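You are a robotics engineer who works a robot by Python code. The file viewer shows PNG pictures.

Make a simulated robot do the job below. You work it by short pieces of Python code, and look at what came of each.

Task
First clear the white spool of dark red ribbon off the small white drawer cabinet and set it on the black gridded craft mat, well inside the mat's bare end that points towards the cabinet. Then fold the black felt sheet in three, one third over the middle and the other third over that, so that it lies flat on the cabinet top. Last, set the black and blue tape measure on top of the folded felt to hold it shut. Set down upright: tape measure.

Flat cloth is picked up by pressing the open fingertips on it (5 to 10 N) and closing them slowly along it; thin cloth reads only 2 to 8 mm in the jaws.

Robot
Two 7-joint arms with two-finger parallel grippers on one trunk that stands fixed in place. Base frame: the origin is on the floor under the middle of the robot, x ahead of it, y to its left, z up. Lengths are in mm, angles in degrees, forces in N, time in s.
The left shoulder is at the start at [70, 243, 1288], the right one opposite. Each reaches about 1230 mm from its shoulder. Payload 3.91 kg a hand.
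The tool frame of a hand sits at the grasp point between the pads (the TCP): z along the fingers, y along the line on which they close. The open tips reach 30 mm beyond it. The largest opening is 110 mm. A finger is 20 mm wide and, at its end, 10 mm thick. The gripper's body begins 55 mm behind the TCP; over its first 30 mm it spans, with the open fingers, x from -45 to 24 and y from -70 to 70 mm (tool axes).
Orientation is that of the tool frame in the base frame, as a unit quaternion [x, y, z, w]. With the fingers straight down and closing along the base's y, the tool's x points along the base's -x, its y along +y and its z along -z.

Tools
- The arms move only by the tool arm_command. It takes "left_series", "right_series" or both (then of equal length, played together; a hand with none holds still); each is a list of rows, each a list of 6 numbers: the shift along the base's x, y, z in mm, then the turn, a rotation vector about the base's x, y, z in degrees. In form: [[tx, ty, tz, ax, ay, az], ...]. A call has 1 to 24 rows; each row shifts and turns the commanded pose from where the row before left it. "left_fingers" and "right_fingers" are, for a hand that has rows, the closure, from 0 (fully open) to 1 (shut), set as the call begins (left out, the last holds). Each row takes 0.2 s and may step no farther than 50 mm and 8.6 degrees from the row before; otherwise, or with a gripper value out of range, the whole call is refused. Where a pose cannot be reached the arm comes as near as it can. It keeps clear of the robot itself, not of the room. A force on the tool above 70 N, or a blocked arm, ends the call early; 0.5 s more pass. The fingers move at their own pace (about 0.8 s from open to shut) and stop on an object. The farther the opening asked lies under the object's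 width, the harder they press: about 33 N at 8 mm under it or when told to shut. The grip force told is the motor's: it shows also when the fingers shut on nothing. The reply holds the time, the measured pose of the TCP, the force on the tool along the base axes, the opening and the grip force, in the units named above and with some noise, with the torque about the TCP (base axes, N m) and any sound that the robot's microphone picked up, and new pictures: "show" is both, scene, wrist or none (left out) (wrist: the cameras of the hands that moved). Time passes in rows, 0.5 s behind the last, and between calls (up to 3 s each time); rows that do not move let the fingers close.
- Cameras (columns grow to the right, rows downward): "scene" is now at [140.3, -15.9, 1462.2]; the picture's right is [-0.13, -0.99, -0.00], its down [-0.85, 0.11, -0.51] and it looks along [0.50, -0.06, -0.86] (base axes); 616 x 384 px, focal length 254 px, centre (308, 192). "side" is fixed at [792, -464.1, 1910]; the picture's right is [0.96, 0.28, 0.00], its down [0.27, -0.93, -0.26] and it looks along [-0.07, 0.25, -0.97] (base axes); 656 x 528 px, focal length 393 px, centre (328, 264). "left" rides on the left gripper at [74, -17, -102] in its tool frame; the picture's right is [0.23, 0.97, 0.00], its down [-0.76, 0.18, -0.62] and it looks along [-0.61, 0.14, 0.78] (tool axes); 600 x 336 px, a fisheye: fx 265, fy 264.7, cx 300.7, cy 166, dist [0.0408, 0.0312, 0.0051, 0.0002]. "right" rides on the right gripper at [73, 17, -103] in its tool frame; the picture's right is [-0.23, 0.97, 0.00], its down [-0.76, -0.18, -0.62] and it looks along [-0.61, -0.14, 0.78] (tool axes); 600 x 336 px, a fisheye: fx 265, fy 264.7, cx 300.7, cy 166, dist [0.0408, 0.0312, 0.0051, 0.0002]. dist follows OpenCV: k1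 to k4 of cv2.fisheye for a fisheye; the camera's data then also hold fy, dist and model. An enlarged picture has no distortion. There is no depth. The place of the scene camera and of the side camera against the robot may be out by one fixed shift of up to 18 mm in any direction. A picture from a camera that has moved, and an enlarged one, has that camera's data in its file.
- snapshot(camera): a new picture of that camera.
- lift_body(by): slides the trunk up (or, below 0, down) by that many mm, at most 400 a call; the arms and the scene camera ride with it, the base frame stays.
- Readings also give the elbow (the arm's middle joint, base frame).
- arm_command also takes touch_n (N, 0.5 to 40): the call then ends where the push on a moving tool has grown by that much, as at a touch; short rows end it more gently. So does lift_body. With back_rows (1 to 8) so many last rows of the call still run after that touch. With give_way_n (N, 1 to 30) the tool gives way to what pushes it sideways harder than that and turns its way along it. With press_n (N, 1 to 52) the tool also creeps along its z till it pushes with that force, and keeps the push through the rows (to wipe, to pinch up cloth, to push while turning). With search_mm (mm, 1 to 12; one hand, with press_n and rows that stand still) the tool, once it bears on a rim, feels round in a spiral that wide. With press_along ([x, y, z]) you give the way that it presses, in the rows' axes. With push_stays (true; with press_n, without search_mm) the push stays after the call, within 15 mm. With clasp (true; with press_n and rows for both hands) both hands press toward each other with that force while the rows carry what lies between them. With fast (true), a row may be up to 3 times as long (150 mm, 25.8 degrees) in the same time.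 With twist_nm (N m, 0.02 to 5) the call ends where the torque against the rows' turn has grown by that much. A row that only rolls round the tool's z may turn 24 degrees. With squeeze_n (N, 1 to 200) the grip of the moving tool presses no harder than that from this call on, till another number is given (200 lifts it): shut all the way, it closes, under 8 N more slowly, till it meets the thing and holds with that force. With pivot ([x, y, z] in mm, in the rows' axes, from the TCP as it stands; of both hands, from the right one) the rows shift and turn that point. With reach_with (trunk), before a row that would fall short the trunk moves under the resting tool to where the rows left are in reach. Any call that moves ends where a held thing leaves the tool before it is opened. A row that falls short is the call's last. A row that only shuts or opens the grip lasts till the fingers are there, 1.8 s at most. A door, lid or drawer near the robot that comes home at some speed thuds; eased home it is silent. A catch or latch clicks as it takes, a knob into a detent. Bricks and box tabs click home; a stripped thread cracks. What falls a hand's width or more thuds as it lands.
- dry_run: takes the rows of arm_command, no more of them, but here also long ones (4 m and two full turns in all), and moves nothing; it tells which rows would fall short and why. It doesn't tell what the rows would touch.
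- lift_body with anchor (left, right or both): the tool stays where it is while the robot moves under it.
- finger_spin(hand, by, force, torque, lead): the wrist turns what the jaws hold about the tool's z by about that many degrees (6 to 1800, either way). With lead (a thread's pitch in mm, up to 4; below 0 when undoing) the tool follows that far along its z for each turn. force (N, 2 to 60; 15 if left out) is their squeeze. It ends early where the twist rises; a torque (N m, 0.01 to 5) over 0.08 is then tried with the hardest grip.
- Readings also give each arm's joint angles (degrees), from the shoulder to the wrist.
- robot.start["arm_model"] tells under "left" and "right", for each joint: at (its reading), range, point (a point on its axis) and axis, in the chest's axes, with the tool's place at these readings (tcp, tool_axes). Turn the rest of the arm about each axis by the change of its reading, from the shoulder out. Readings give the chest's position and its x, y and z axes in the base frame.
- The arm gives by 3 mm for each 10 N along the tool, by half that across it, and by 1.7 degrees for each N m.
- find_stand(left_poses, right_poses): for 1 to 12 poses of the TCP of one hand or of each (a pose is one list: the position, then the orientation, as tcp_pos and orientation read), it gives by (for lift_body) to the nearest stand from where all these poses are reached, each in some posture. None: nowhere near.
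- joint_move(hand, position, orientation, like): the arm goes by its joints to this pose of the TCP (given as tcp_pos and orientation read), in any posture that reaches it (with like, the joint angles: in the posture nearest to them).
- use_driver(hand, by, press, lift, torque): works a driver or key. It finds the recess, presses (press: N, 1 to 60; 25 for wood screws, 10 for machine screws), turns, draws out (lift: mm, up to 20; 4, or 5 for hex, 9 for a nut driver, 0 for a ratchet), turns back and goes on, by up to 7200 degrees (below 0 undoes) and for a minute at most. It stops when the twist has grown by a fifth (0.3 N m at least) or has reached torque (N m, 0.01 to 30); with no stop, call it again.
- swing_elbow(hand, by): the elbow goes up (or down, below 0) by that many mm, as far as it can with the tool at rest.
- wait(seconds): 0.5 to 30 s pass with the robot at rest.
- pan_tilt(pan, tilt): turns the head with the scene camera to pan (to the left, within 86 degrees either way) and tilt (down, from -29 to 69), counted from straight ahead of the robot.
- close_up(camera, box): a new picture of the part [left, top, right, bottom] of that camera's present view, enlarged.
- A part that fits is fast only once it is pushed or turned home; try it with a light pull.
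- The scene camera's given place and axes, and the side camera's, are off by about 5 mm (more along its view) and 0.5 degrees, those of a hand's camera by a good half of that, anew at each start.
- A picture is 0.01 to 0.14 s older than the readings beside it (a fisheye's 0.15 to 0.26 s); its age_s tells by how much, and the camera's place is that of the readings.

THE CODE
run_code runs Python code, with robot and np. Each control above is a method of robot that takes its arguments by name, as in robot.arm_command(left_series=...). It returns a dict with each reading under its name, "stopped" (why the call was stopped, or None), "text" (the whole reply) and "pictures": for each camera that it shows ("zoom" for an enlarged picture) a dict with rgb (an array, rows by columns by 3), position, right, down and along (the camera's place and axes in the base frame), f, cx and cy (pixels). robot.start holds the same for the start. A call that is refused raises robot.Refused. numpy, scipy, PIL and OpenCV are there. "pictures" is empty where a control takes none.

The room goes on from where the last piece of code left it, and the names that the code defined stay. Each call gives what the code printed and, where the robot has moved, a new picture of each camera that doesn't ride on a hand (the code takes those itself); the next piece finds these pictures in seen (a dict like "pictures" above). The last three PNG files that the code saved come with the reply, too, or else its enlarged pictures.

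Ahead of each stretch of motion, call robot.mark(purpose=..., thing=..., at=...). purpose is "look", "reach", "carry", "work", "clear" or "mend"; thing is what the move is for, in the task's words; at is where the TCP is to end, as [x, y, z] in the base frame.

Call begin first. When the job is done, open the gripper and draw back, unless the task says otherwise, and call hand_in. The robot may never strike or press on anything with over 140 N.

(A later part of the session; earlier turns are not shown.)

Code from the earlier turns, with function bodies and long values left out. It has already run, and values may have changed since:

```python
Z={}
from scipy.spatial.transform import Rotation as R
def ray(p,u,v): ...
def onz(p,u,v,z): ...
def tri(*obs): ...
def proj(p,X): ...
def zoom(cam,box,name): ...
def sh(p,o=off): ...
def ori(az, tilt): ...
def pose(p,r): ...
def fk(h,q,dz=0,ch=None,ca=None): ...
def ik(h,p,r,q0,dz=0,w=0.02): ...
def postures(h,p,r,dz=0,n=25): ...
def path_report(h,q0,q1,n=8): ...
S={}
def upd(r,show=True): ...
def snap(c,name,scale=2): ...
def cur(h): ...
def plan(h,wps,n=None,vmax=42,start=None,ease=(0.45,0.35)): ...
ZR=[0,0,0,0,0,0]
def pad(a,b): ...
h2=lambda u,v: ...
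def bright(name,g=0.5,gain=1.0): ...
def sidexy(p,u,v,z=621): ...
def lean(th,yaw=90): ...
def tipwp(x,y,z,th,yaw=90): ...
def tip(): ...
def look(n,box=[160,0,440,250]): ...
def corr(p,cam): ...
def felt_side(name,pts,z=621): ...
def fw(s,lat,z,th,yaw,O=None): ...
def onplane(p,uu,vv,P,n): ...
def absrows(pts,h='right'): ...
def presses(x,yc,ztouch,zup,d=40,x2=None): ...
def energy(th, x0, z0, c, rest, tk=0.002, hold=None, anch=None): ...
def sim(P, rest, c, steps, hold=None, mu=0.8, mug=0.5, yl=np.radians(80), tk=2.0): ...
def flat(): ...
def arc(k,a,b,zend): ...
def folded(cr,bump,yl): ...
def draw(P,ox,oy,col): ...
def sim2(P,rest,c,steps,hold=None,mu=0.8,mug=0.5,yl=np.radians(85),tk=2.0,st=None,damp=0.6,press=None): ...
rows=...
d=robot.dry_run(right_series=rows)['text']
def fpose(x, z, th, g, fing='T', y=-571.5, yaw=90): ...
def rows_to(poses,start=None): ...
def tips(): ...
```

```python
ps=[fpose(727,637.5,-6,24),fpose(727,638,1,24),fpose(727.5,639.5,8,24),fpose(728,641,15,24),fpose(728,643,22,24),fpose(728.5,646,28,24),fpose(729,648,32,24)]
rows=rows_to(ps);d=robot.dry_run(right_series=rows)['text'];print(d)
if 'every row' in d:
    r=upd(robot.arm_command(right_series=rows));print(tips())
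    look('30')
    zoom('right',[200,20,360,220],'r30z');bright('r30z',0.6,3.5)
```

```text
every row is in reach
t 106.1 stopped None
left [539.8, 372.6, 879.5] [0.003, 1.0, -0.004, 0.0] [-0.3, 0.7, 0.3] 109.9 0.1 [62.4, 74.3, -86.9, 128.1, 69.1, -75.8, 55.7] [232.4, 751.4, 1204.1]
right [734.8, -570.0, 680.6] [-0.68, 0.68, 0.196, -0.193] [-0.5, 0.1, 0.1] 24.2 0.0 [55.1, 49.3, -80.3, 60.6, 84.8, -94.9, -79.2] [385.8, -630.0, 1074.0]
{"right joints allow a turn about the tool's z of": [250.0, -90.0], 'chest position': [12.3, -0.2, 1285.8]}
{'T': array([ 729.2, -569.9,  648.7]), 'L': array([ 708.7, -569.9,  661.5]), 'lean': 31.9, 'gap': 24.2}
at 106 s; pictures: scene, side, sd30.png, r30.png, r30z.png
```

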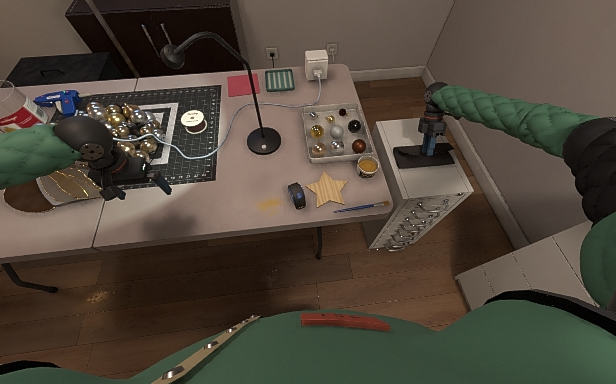

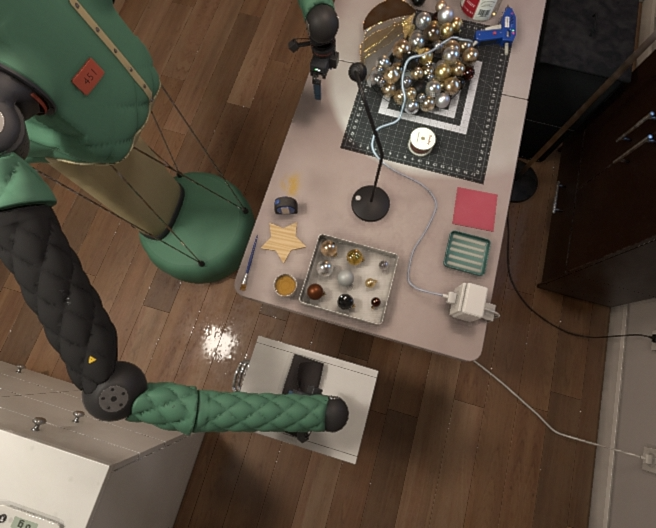

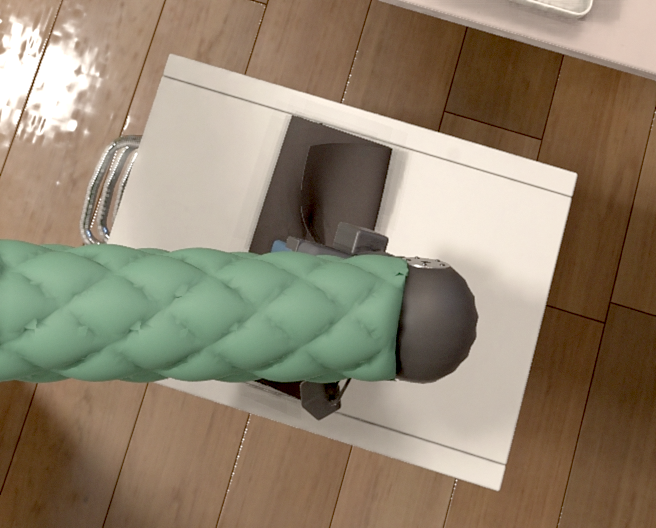

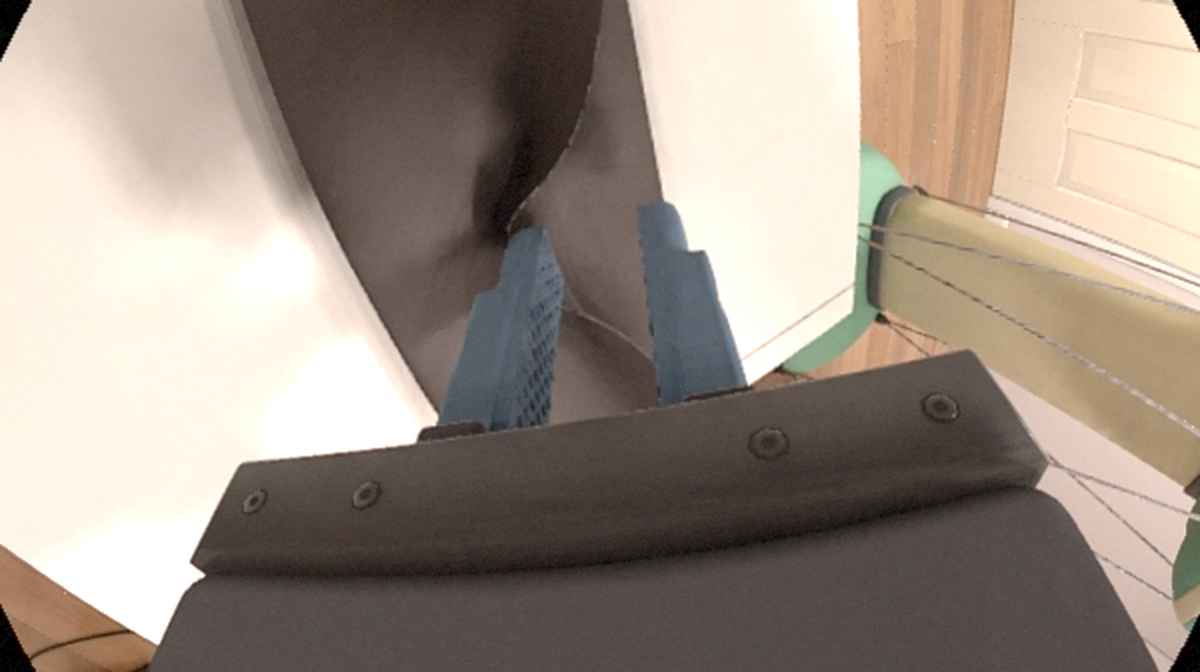

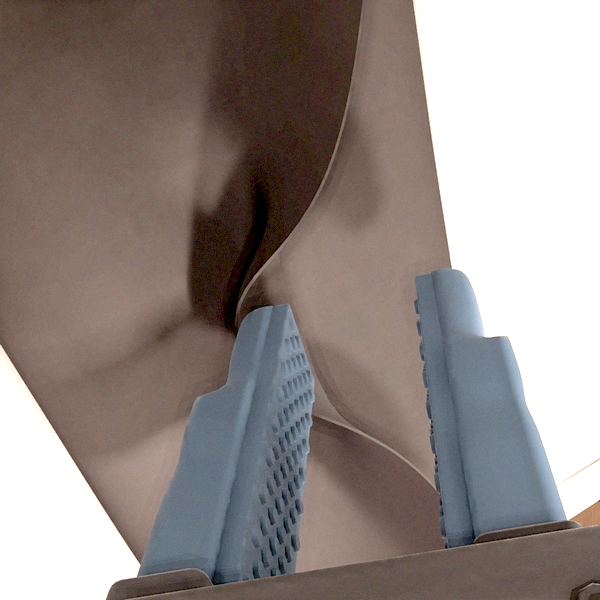

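```python
ps=[fpose(729,652,33,24),fpose(729,657,34,24),fpose(729,661,35,24)]
r=upd(robot.arm_command(right_series=rows_to(ps)));print(tips())
look('31')
zoom('right',[200,20,360,220],'r31z');bright('r31z',0.6,3.5)
```

```text
t 107.2 stopped None
left [539.5, 372.6, 879.7] [0.003, 1.0, -0.004, 0.0] [0.6, -0.8, 0.8] 109.9 0.0 [62.4, 74.3, -86.9, 128.1, 69.1, -75.8, 55.7] [232.4, 751.4, 1204.1]
right [737.6, -571.8, 694.2] [0.677, -0.672, -0.211, 0.213] [1.0, 0.1, 1.0] 24.2 0.0 [56.1, 48.6, -80.6, 59.3, 85.1, -98.5, -80.0] [395.0, -621.8, 1078.3]
{"right joints allow a turn about the tool's z of": [250.0, -90.0], 'chest position': [11.9, -0.4, 1285.8]}
{'T': array([ 730.4, -571.9,  662.7]), 'L': array([ 710.5, -572. ,  676.5]), 'lean': 34.9, 'gap': 24.2}
at 107 s; pictures: scene, side, sd31.png, r31.png, r31z.png
```

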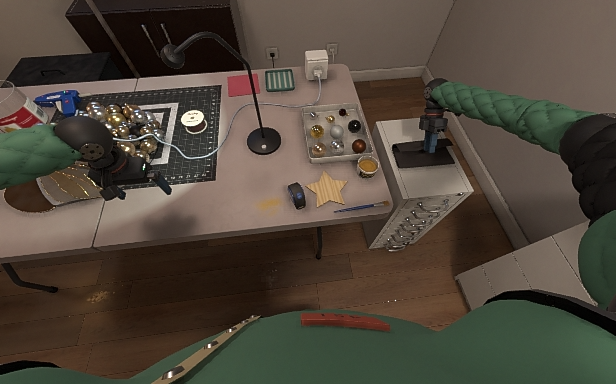

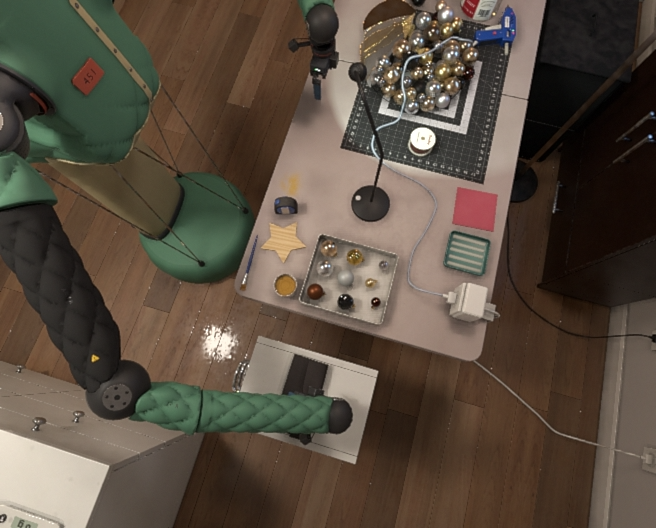

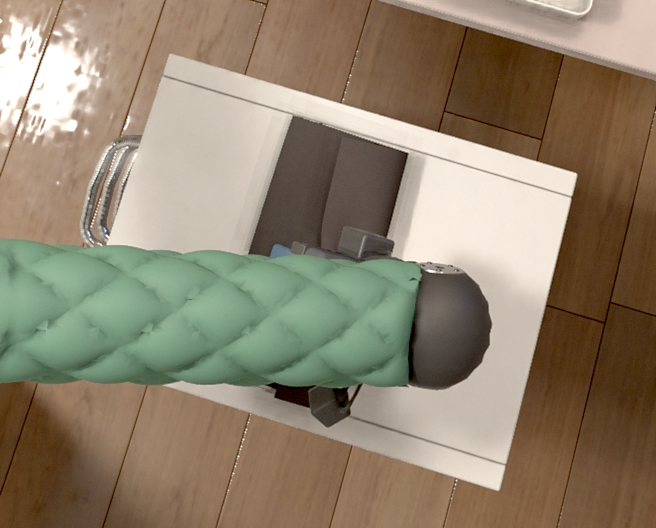

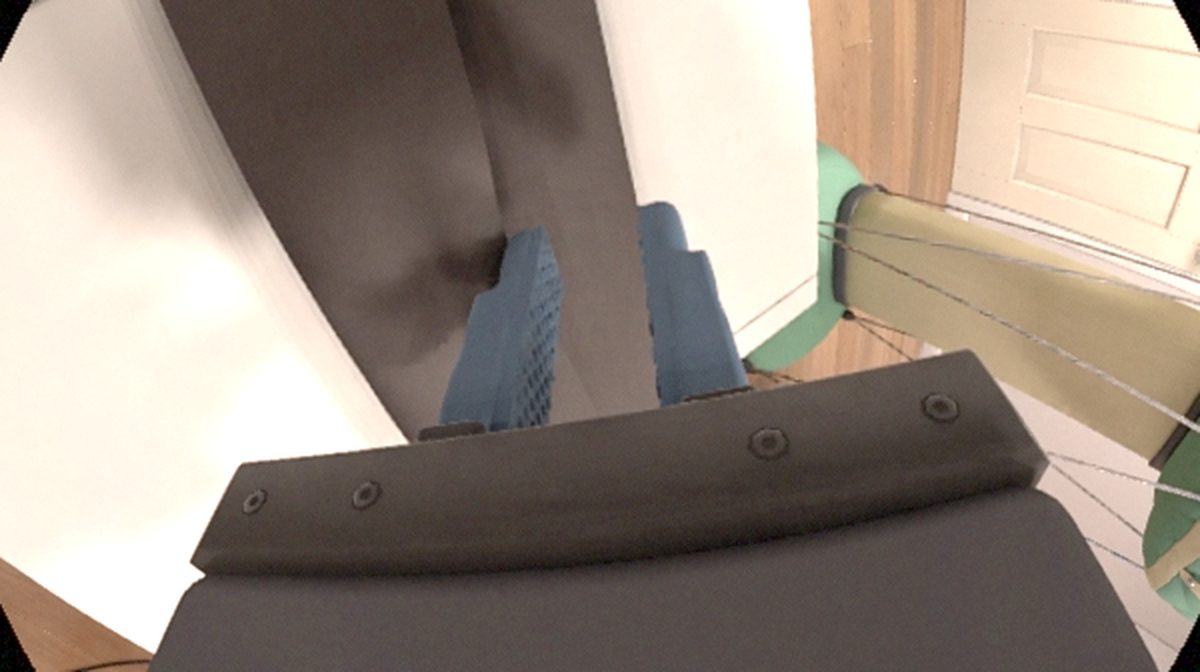

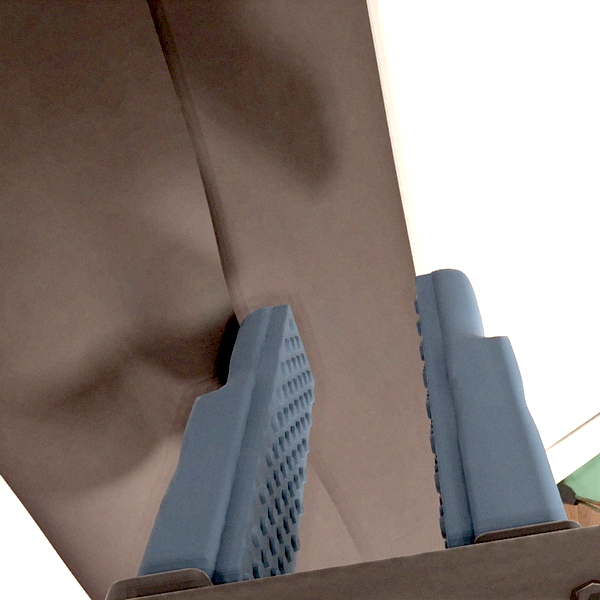

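```python
zoom('scene',[385,130,465,175],'scI');bright('scI',0.6,3.0)
zoom('side',[275,345,345,440],'sdI');bright('sdI',0.6,3.0)
zoom('right',[150,0,340,230],'rI');bright('rI',0.6,3.5)
print(felt_side('sd31',[(293,115)],627),felt_side('sd31',[(408,153)],637),felt_side('sd31',[(341,135),(273,398)],660))
```

```text
[array([ 680.2, -454.6])] [array([ 792. , -458.1])] [array([ 729.8, -459.8]), array([ 736.8, -685.7])]
at 107 s; pictures: scI.png, sdI.png, rI.png
```

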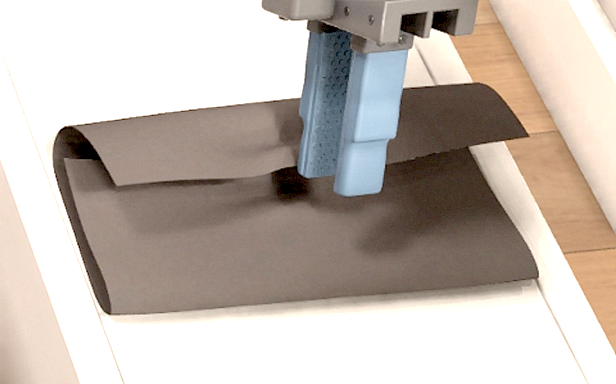

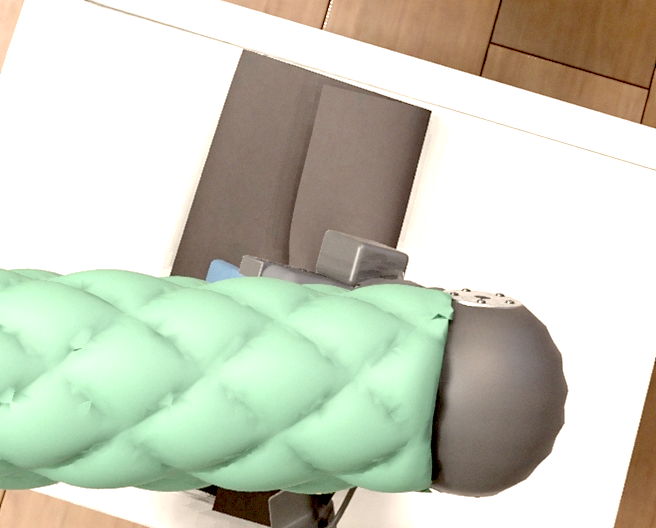

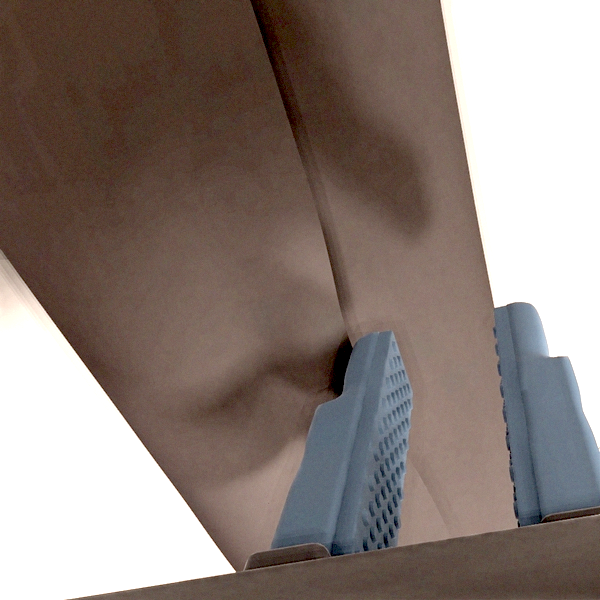

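```python
print('corner',tri((corr(Z['sdI'],'side'),323,86),(corr(Z['scI'],'scene'),117,186)))
def hand(yaw,al,be):
    # al>0: finger at tool -y is lower; be>0: the tool -x end of the tips is lower
    return ori(yaw,0)*R.from_euler('y',be,degrees=True)*R.from_euler('x',-al,degrees=True)
t=hand(90,35,0);print((t*cur('right')[1].inv()).magnitude(),[hand(0,25,30).apply(v)[2].round(2) for v in ([-1,0,0],[0,-1,0])])
def Cof(g): return np.array([-9,-(g/2+9),29.])
p,r_=cur('right');C0=p+r_.apply(Cof(24.2));print('C',C0)
def cpose(C,yaw,al,be,g,off=None):
    r=hand(yaw,al,be);return (np.array(C,float)-r.apply(Cof(g) if off is None else off),r)
seq=[(90,33,0),(90,31,3)]
n=20
for i in range(1,n+1):
    f=i/n;seq.append((90-130*f,31-8*min(1,f*2),3+25*min(1,f*2.0)-10*max(0,f-0.7)/0.3))
ps=[cpose(C0+np.array([0,0,-7*min(1,(i+1)/6)]),*s,60) for i,s in enumerate(seq)]
rows=rows_to(ps);A_=np.array(rows);print(np.linalg.norm(A_[:,3:],axis=1).max(),np.linalg.norm(A_[:,:3],axis=1).max())
for i in (1,6,11,16,21):
    q,s=ps[i];print(seq[i],'L tip',(q+s.apply([0,35,30])).round(0),'body',(q+s.apply([-45,-70,-55])).round(0),'z',s.apply([0,0,1]).round(2))
print(robot.dry_run(right_series=rows)['text'])
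```

```text
corner (array([ 731.4, -462.7,  668.9]), [0.7, 0.7])
0.007827479232717573 [np.float64(-0.5), np.float64(-0.37)]
C [ 738.24681862 -562.81555937  658.33816162]
6.954816604339758 18.36966796107104
(90, 31, 3) L tip [ 674. -570.  694.] body [ 808. -524.  710.] z [-0.52 -0.04 -0.86]
(57.5, 27.0, 15.5) L tip [ 682. -527.  685.] body [ 821. -555.  700.] z [-0.51  0.04 -0.86]
(25.0, 23, 28.0) L tip [ 714. -499.  680.] body [ 821. -592.  692.] z [-0.56  0.17 -0.81]
(-7.5, 23, 26.333333333333332) L tip [ 752. -495.  680.] body [ 791. -632.  694.] z [-0.35  0.44 -0.82]
(-40.0, 23, 18.0) L tip [ 782. -510.  681.] body [ 740. -645.  702.] z [ 0.03  0.48 -0.88]
every row is in reach
at 107 s; pictures: scene, side
```

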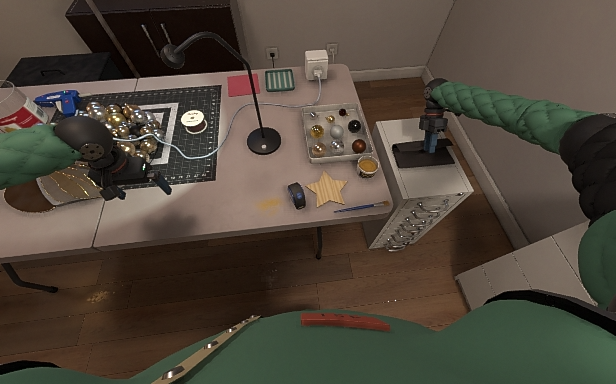

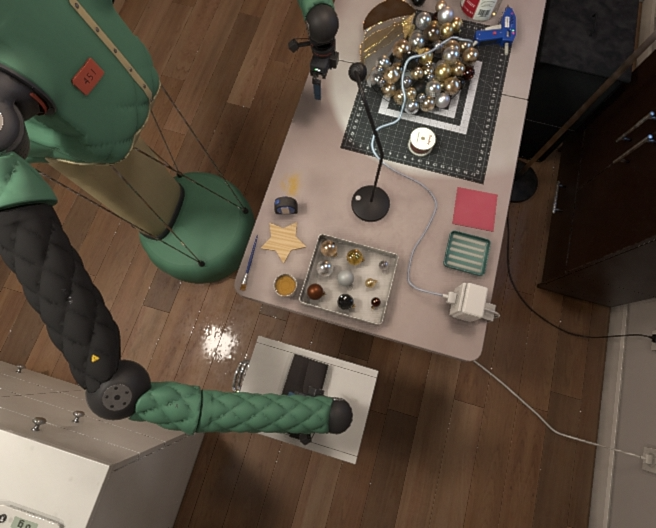

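```python
robot.mark(purpose='work',thing='black felt sheet',at=[float(x) for x in ps[-1][0].round(0)])
r=upd(robot.arm_command(right_series=rows,right_fingers=1-60/110))
look('32')
```

```text
t 112.2 stopped None
left [539.3, 372.2, 879.9] [0.003, 1.0, -0.004, 0.0] [1.0, 0.1, 0.2] 109.9 0.1 [62.2, 74.2, -86.9, 127.8, 68.9, -75.6, 55.6] [229.7, 754.2, 1208.9]
right [756.7, -547.6, 690.9] [0.361, 0.899, 0.237, -0.079] [-0.8, 0.7, 0.0] 60.2 0.1 [42.3, 58.5, -64.4, 70.9, 104.4, -63.0, 40.5] [291.3, -688.2, 1071.9]
{"right joints allow a turn about the tool's z of": [130.0, -210.0], 'chest position': [9.1, -0.2, 1289.6]}
at 112 s; pictures: scene, side, sc32.png, sd32.png, r32.png
```

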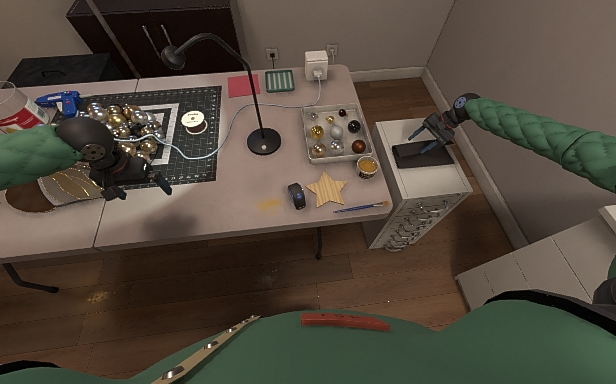

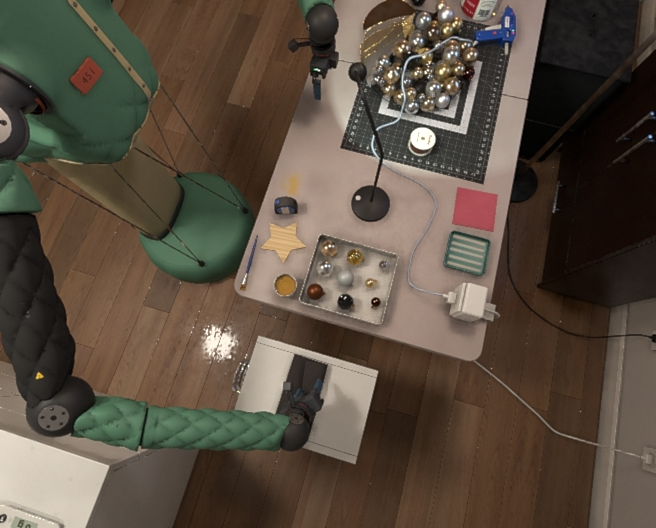

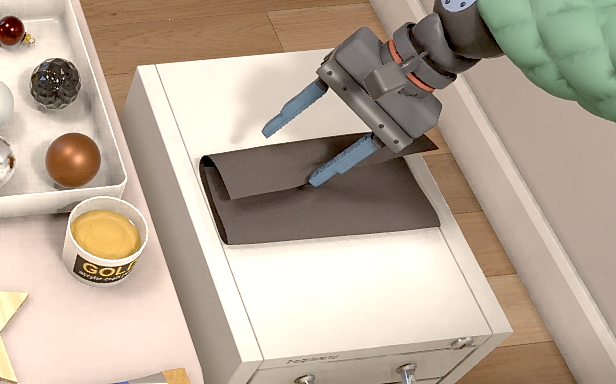

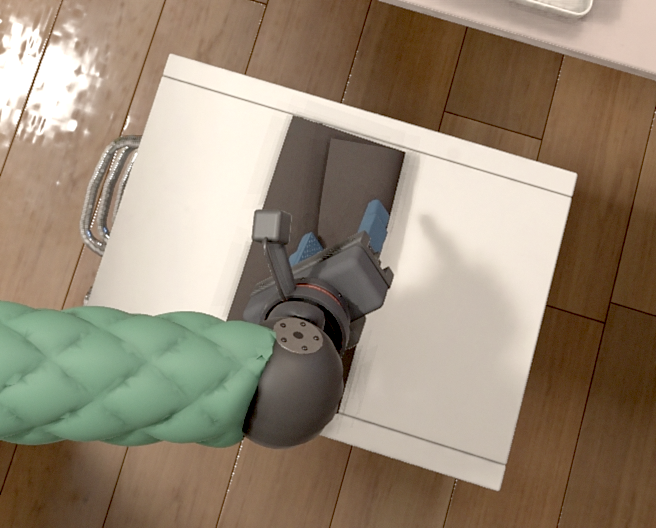

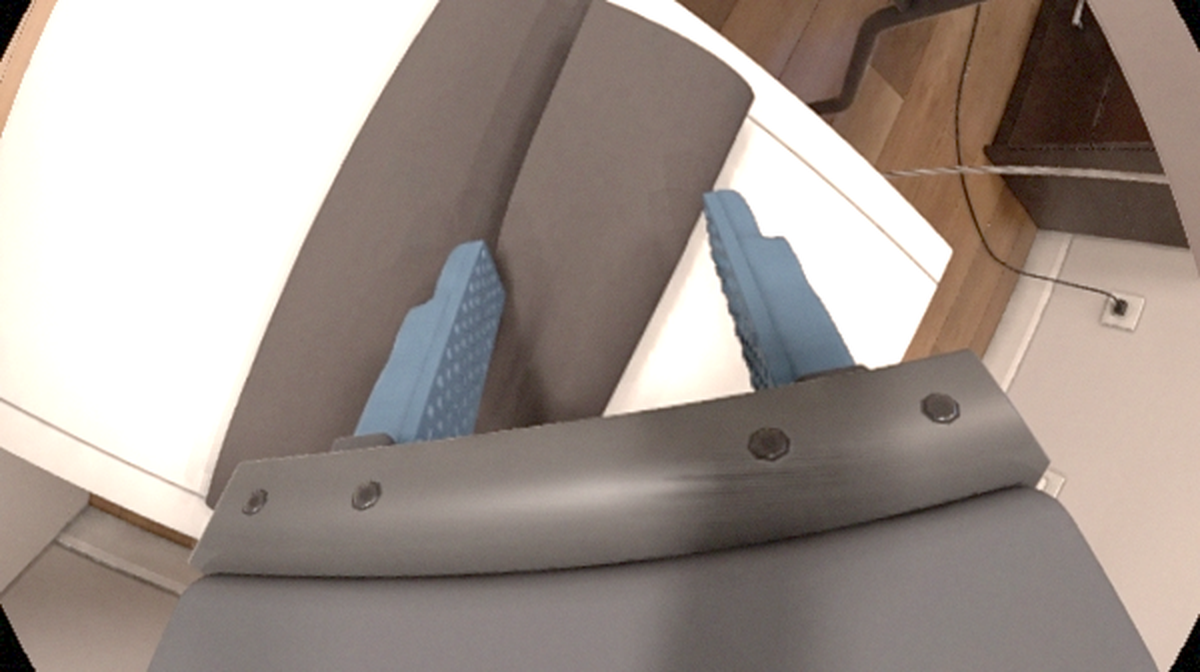

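```python
p,r_=cur('right');C1=p+r_.apply(Cof(60));print('C',C1)
seq=[(-39,18,14),(-38,12,9),(-37,6,4),(-36,1,1),(-36,-2,0)]
ps=[cpose(C1+np.array([0,0,-(C1[2]-646)*(i+1)/5]),*s,60) for i,s in enumerate(seq)]
LO=np.array([0,35,30.]);Lp=ps[-1][0]+ps[-1][1].apply(LO);print('L',Lp)
ps+=[cpose(Lp,-36,al,0,60,LO) for al in(-7,-13,-18)]
rows=rows_to(ps);d=robot.dry_run(right_series=rows)['text'];print(d)
if 'every row' in d:
    r=upd(robot.arm_command(right_series=rows))
    p,r_=cur('right');print('L',p+r_.apply(LO),'T',p+r_.apply([0,-35,30]))
    look('33')
```

```text
C [ 737.33697034 -563.56817766  648.31960093]
L [ 773.504916   -498.47555661  642.41804642]
every row is in reach
t 114.8 stopped None
left [539.5, 372.8, 879.5] [0.003, 1.0, -0.004, 0.0] [0.1, -0.7, 0.4] 109.9 0.0 [62.4, 74.3, -86.8, 128.0, 69.1, -75.8, 55.6] [231.4, 753.4, 1205.6]
right [759.5, -516.7, 682.4] [0.306, 0.94, -0.147, -0.047] [0.6, -0.6, -0.4] 60.2 0.1 [55.5, 52.1, -83.0, 77.2, 64.9, -81.3, 65.9] [370.1, -650.1, 1087.7]
{"right joints allow a turn about the tool's z of": [110.0, -240.0], 'chest position': [10.0, -1.0, 1286.2]}
L [ 773.78639214 -497.17871543  643.15947951] T [ 734.52543319 -551.06140308  664.49567116]
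at 115 s; pictures: scene, side, sc33.png, sd33.png, r33.png
```

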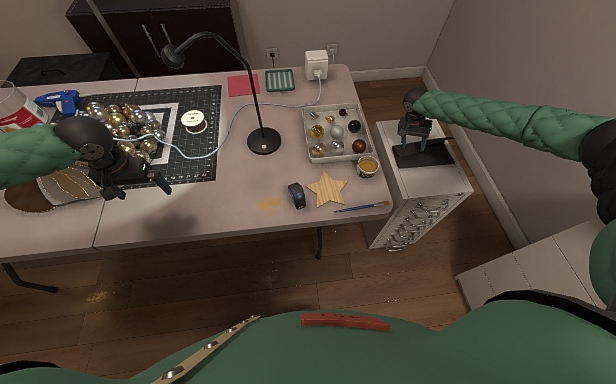

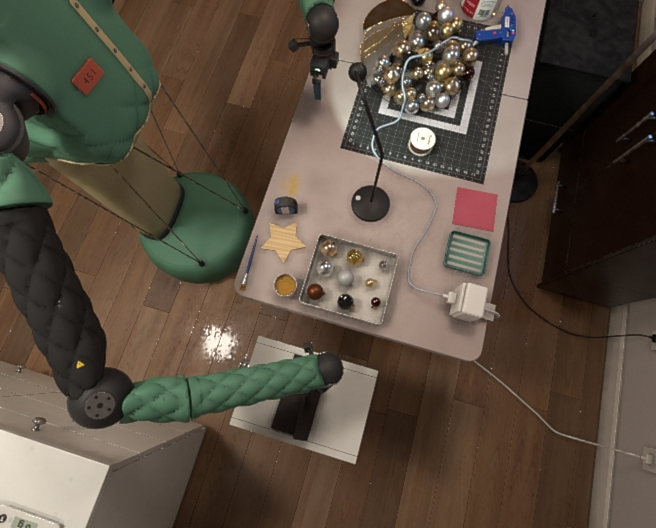

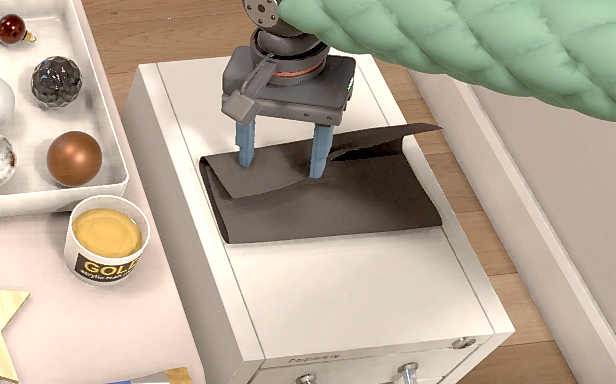

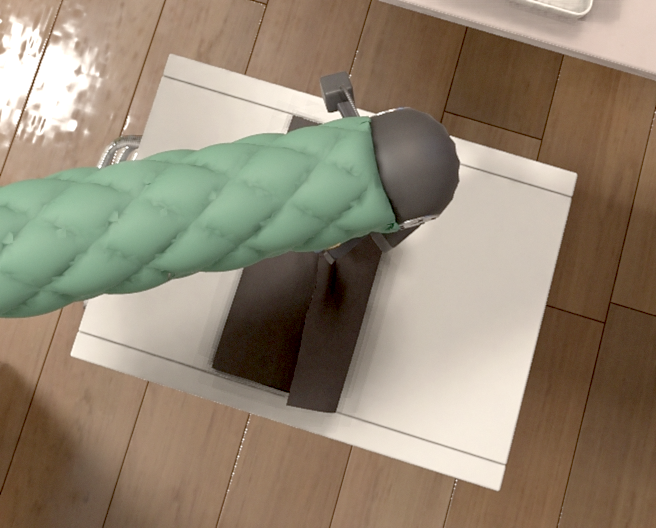

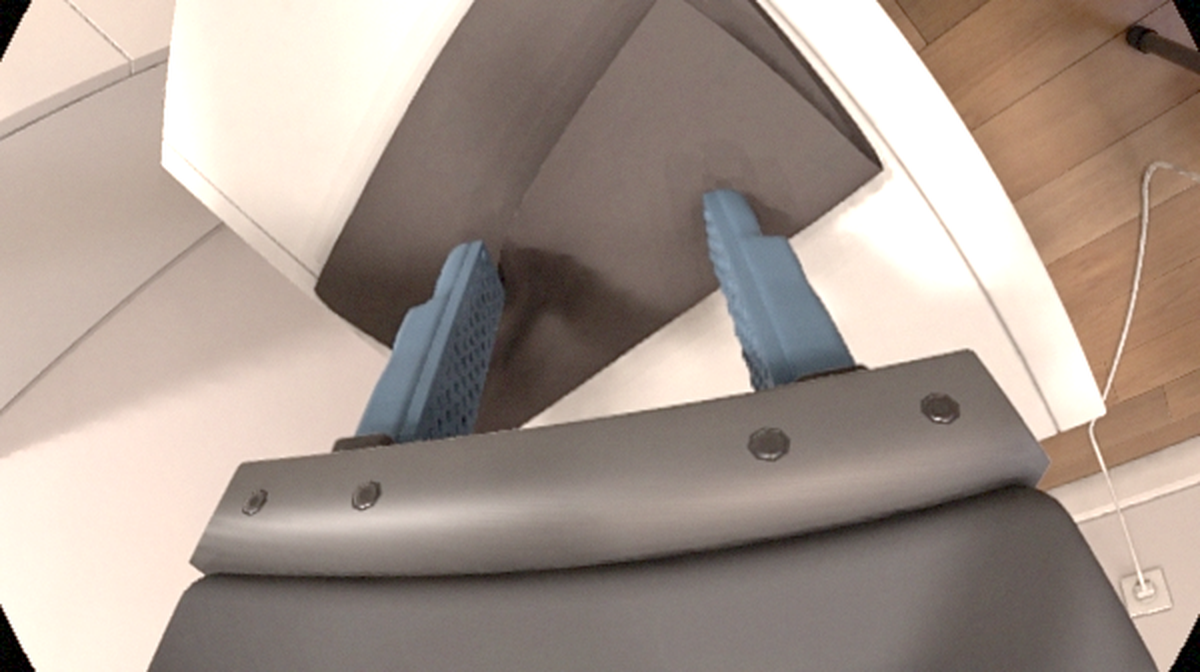

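```python
print('R corner',tri((corr(Z['sd33'],'side'),287,405),(corr(Z['sc33'],'scene'),442,128)))
print('L corner',tri((Z['r33'],*h2(662,-2)),(corr(Z['sc33'],'scene'),235,197)))
print('edge mid',tri((corr(Z['sd33'],'side'),307,325),(corr(Z['sc33'],'scene'),368,140)))
print('apex',felt_side('sd33',[(336,412),(382,252)],640),[onz(Z['r33'],*h2(*q),633).round(1) for q in[(882,170),(720,288),(520,428)]])
print('fold1',[onz(Z['r33'],*h2(*q),627).round(1) for q in[(472,2),(385,150),(315,290)]])
```

```text
R corner (array([ 749.9, -683.1,  695.1]), [2.0, 2.0])
L corner (array([ 717.7, -463.9,  656.9]), [1.9, 1.9])
edge mid (array([ 750.8, -615.6,  683. ]), [3.9, 3.9])
apex [array([ 791.8, -684.9]), array([ 793.3, -547. ])] [array([ 789.5, -454.4,  633. ]), array([ 792.7, -518.5,  633. ]), array([ 798.9, -656.2,  633. ])]
fold1 [array([ 674.6, -507.1,  627. ]), array([ 674.3, -575.8,  627. ]), array([ 672.4, -685.3,  627. ])]
at 115 s; pictures: none, as the robot has not moved
```

```python
p,r_=cur('right');Lp=p+r_.apply(LO);LW=np.array([0,60,30.])
seq=[(-36,-22),(-36,-28),(-32,-32),(-25,-32),(-18,-32),(-11,-32),(-4,-31),(2,-28),(6,-23),(7,-18),(6,-13),(4,-8),(2,-4),(0,0)]
ps=[cpose(Lp+[0,0,1],y_,al,0,110,LW) for y_,al in seq]
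rows=rows_to(ps);A_=np.array(rows);print(np.linalg.norm(A_[:,3:],axis=1).max(),np.linalg.norm(A_[:,:3],axis=1).max())
print([(q+s.apply([0,-60,30])).round(0).tolist() for q,s in ps])
d=robot.dry_run(right_series=rows)['text'];print(d)
```

```text
7.071154431915626 23.52365403163378
[[708.0, -587.0, 689.0], [712.0, -583.0, 700.0], [720.0, -583.0, 708.0], [731.0, -589.0, 708.0], [742.0, -594.0, 708.0], [754.0, -597.0, 708.0], [767.0, -600.0, 706.0], [777.0, -603.0, 700.0], [785.0, -607.0, 691.0], [788.0, -610.0, 681.0], [786.0, -613.0, 671.0], [782.0, -616.0, 661.0], [778.0, -617.0, 653.0], [774.0, -617.0, 644.0]]
every row is in reach
at 115 s; pictures: scene, side
```

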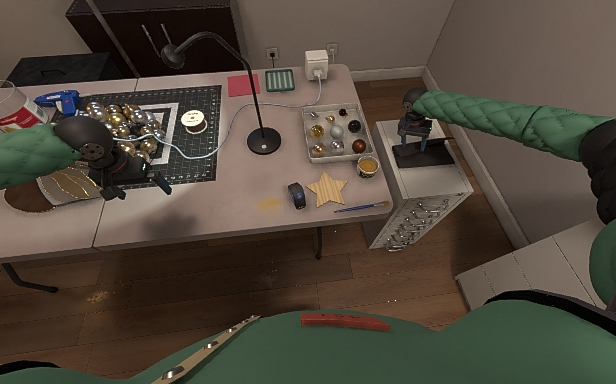

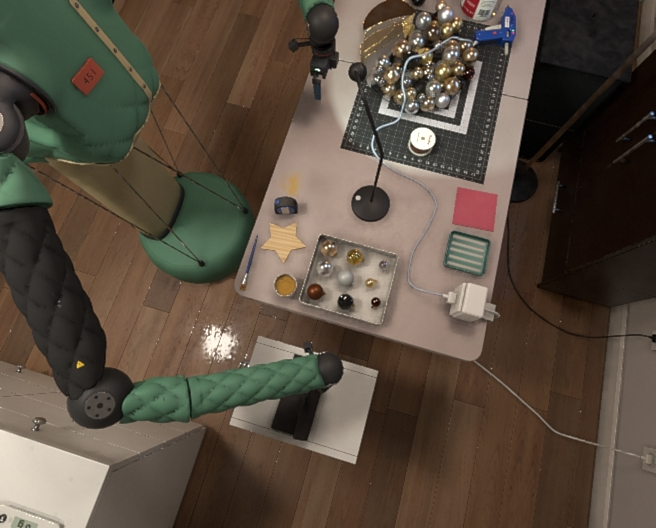

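```python
ps[0]=cpose(Lp+[0,0,1],-36,-22,0,90,np.array([0,50,30.]))
robot.mark(purpose='work',thing='black felt sheet',at=[774,-557,674])
r=upd(robot.arm_command(right_series=rows_to(ps),right_fingers=0.0))
look('34')
```

```text
t 118.5 stopped None
left [539.5, 372.3, 879.8] [0.003, 1.0, -0.004, 0.0] [-0.9, 0.5, 0.4] 109.9 0.0 [62.2, 74.2, -86.9, 127.9, 69.0, -75.7, 55.6] [232.5, 755.0, 1209.3]
right [774.4, -557.9, 674.1] [0.002, 1.0, 0.0, 0.001] [-0.1, 0.0, 0.5] 110.2 0.1 [55.0, 56.9, -83.4, 74.8, 76.8, -62.5, 20.1] [338.0, -675.7, 1104.7]
{"right joints allow a turn about the tool's z of": [150.0, -190.0], 'chest position': [10.9, -0.3, 1287.8]}
at 119 s; pictures: scene, side, sc34.png, sd34.png, r34.png
```

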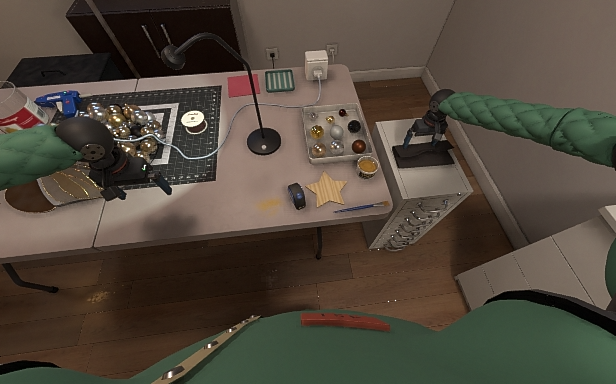

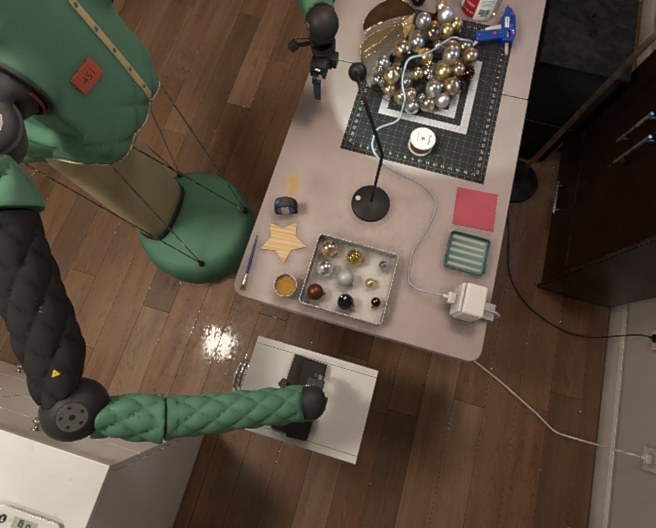

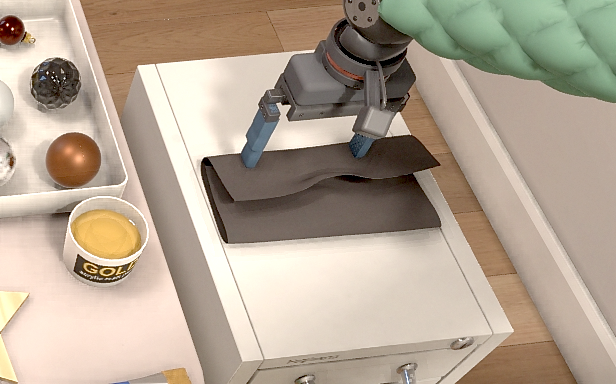

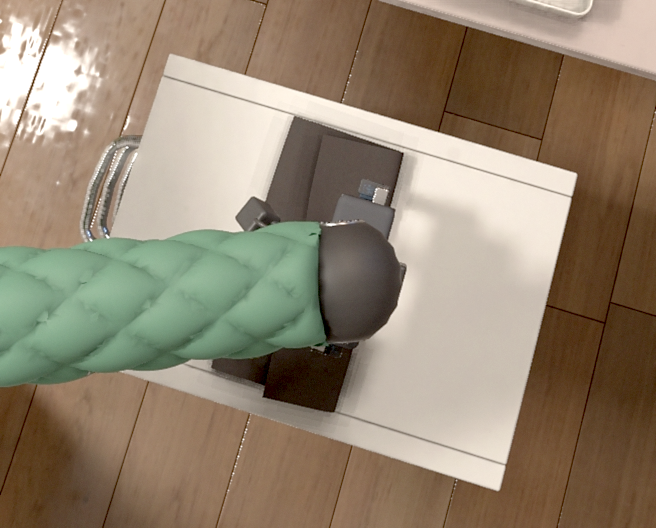

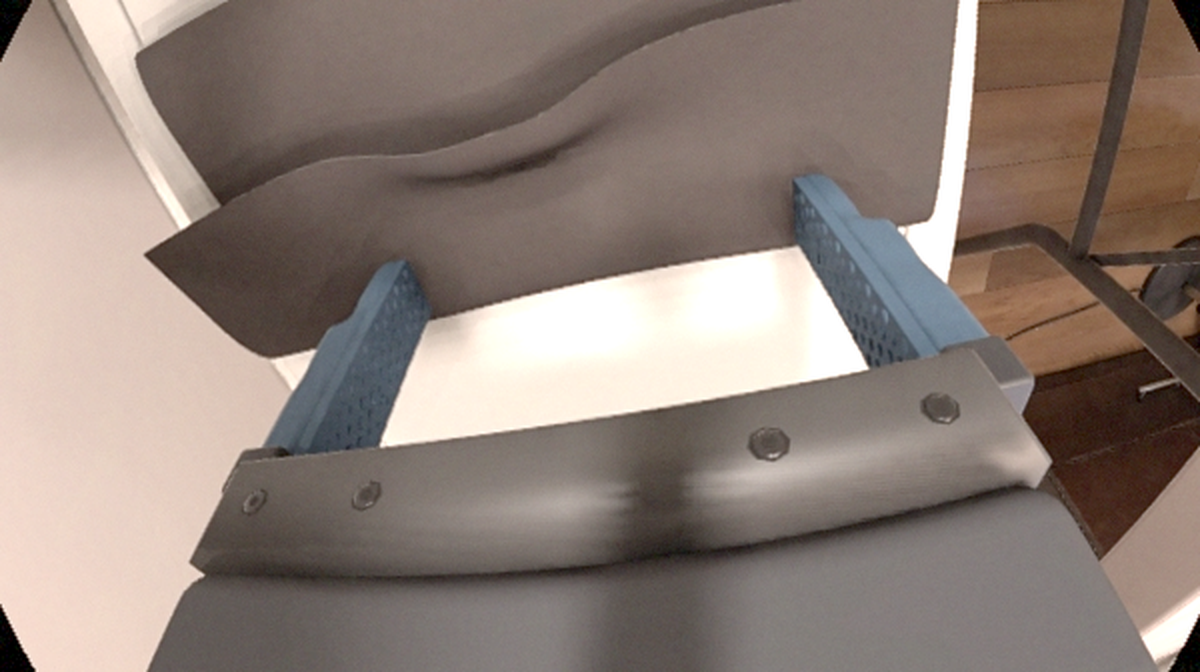

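```python
sd_,sc_=corr(Z['sd34'],'side'),corr(Z['sc34'],'scene')
print('L corner',tri((sd_,322,134),(sc_,235,200)),'R corner',tri((sd_,263,397),(sc_,440,165),(Z['r34'],*h2(145,255))))
print('apex',felt_side('sd34',[(404,152),(335,411)],634),'fold1',felt_side('sd34',[(294,116),(212,367)],627))
```

```text
L corner (array([ 712.8, -464.1,  659.5]), [0.5, 0.5]) R corner (array([ 726.6, -688.2,  664.6]), [2.5, 2.0, 0.6])
apex [array([ 788.3, -458.2]), array([ 790.8, -685.4])] fold1 [array([ 681.4, -455.2]), array([ 675.7, -682.1])]
at 119 s; pictures: none, as the robot has not moved
```

```python
rows=plan('right',[((735,-555,672),ori(-4.5,0))],n=7)
robot.mark(purpose='work',thing='black felt sheet',at=[735,-555,672])
r=upd(robot.arm_command(right_series=rows))
look('35')
```

```text
t 120.2 stopped None
left [539.4, 372.3, 879.8] [0.003, 1.0, -0.004, 0.0] [1.2, 0.2, -0.4] 109.9 0.0 [62.2, 74.2, -86.9, 127.8, 68.9, -75.6, 55.6] [232.5, 755.0, 1209.3]
right [733.5, -555.7, 672.8] [0.035, 0.999, -0.001, 0.0] [0.1, -0.2, -0.3] 110.2 0.1 [53.8, 60.3, -84.7, 80.8, 75.3, -61.3, 27.6] [312.6, -690.1, 1115.8]
{"right joints allow a turn about the tool's z of": [140.0, -200.0], 'chest position': [10.5, -0.4, 1288.2]}
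at 120 s; pictures: scene, side, sc35.png, sd35.png, r35.png
```

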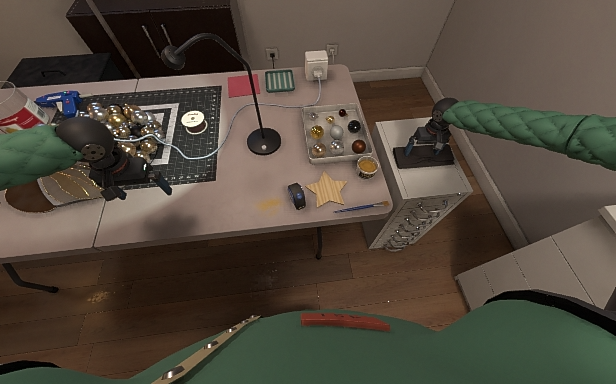

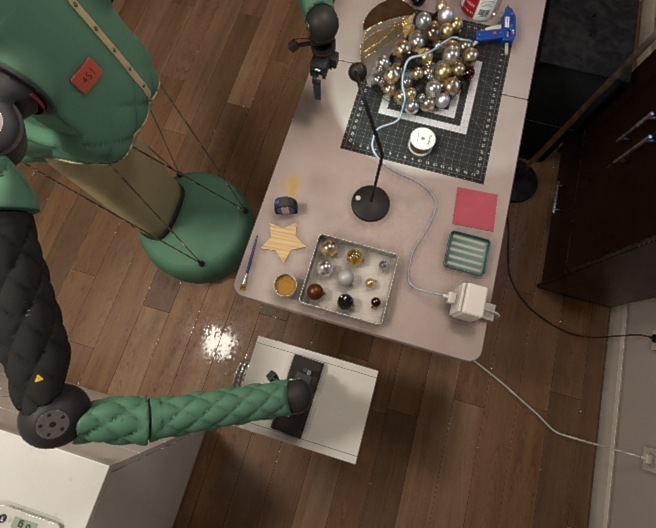

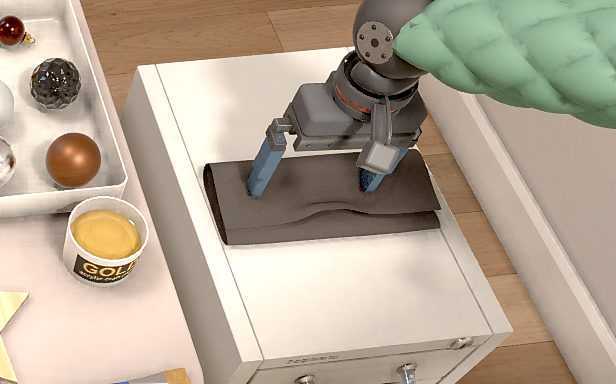

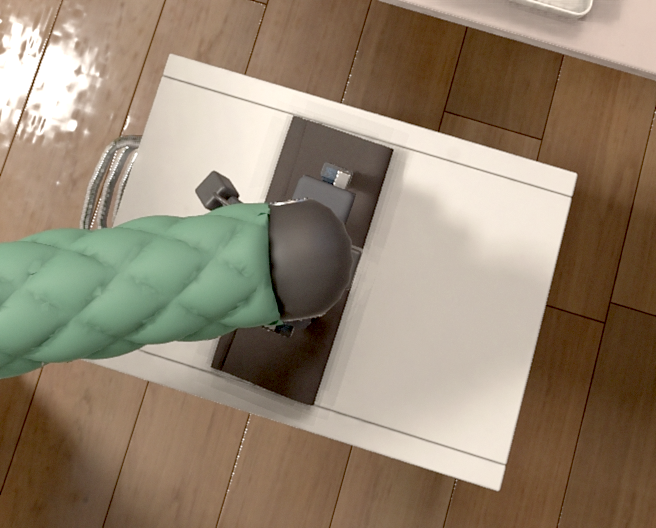

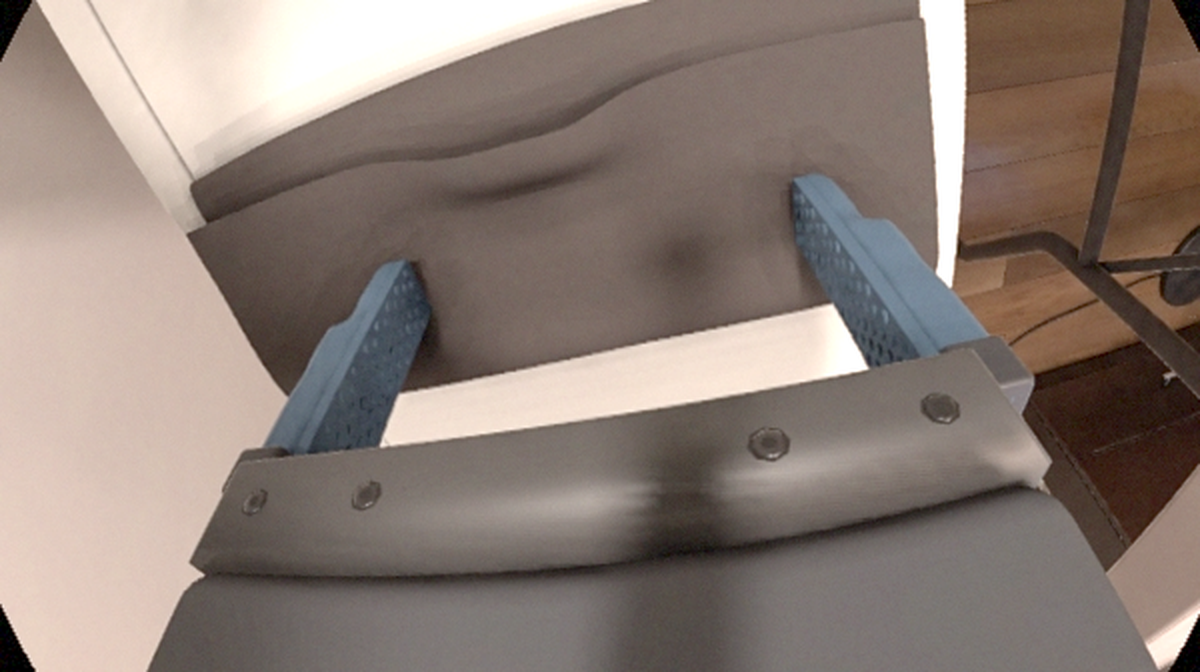

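```python
sd_,sc_=corr(Z['sd35'],'side'),corr(Z['sc35'],'scene');r35=Z['r35']
print('L corner',tri((r35,*h2(922,18)),(sc_,225,231)),'R corner',tri((sd_,222,369),(sc_,441,211),(r35,*h2(187,234))))
print('apex',felt_side('sd35',[(394,149),(313,404)],634),'fold1',felt_side('sd35',[(294,116),(211,367)],627))
print([onz(r35,*h2(*q),640).round(1) for q in[(830,305),(600,353),(397,395)]],[onz(r35,*h2(*q),627).round(1) for q in[(645,2),(400,80),(192,185)]])
zoom('scene',[390,140,425,175],'scJ');bright('scJ',0.6,3.5)
```

```text
L corner (array([ 691.1, -454.5,  636.7]), [0.1, 0.1]) R corner (array([ 683.1, -680.6,  644.1]), [3.8, 2.3, 1.6])
apex [array([ 778.7, -458.2]), array([ 770.6, -685.2])] fold1 [array([ 681.4, -455.2]), array([ 674.9, -682.3])]
[array([ 775.5, -489.8,  640. ]), array([ 772.5, -568.4,  640. ]), array([ 770.1, -648.5,  640. ])] [array([ 673.2, -525.2,  627. ]), array([ 670.7, -595.3,  627. ]), array([ 669.8, -684.1,  627. ])]
at 120 s; pictures: scJ.png
```

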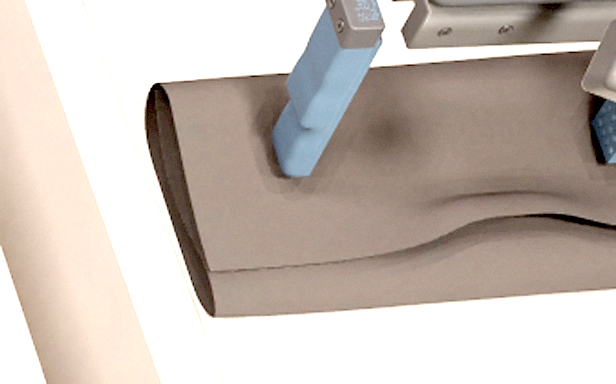

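```python
seq=[(-4.5,-6,639),(-3.5,-13,634),(0,-19,631),(6,-21,630),(11,-19,630),(12.5,-14,629),(12.5,-9,628),(12.5,-4.5,627),(12.5,-1.5,626),(12.5,0,625)]
ps=[cpose([738.2-2*min(1,(i+1)/3),-496,z],y_,al,0,110,LW) for i,(y_,al,z) in enumerate(seq)]
rows=rows_to(ps);print([(q+s.apply([0,-60,30])).round(0).tolist() for q,s in ps])
d=robot.dry_run(right_series=rows)['text'];print(d)
if 'every row' in d:
    robot.mark(purpose='work',thing='black felt sheet',at=[749,-555,653])
    r=upd(robot.arm_command(right_series=rows),False);print(S['right_tcp_pos'],S['right_force'])
    r=upd(robot.arm_command(right_series=[[0,0,-2,0,0,0]]+[ZR]*3,press_n=14))
    look('36')
```

```text
[[728.0, -615.0, 652.0], [730.0, -613.0, 661.0], [736.0, -609.0, 670.0], [748.0, -607.0, 673.0], [758.0, -607.0, 669.0], [761.0, -610.0, 658.0], [762.0, -612.0, 647.0], [762.0, -613.0, 636.0], [762.0, -613.0, 629.0], [762.0, -613.0, 625.0]]
every row is in reach
[749.4, -554.6, 654.8] [0.6, 0.0, 0.6]
t 123.7 stopped None
left [538.8, 371.4, 878.4] [0.003, 1.0, -0.004, 0.0] [-1.7, 0.4, -0.8] 109.9 0.1 [62.3, 74.1, -86.8, 127.7, 69.1, -75.7, 55.5] [231.5, 750.8, 1204.3]
right [751.5, -554.9, 653.7] [-0.106, 0.994, 0.0, -0.001] [-2.0, 0.5, 15.3] 110.1 0.1 [54.7, 57.5, -86.5, 76.1, 76.8, -59.8, 9.4] [333.2, -678.2, 1103.7]
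{"right joints allow a turn about the tool's z of": [160.0, -180.0], 'chest position': [8.3, 1.1, 1286.9]}
at 124 s; pictures: scene, side, sc36.png, sd36.png, r36.png
```

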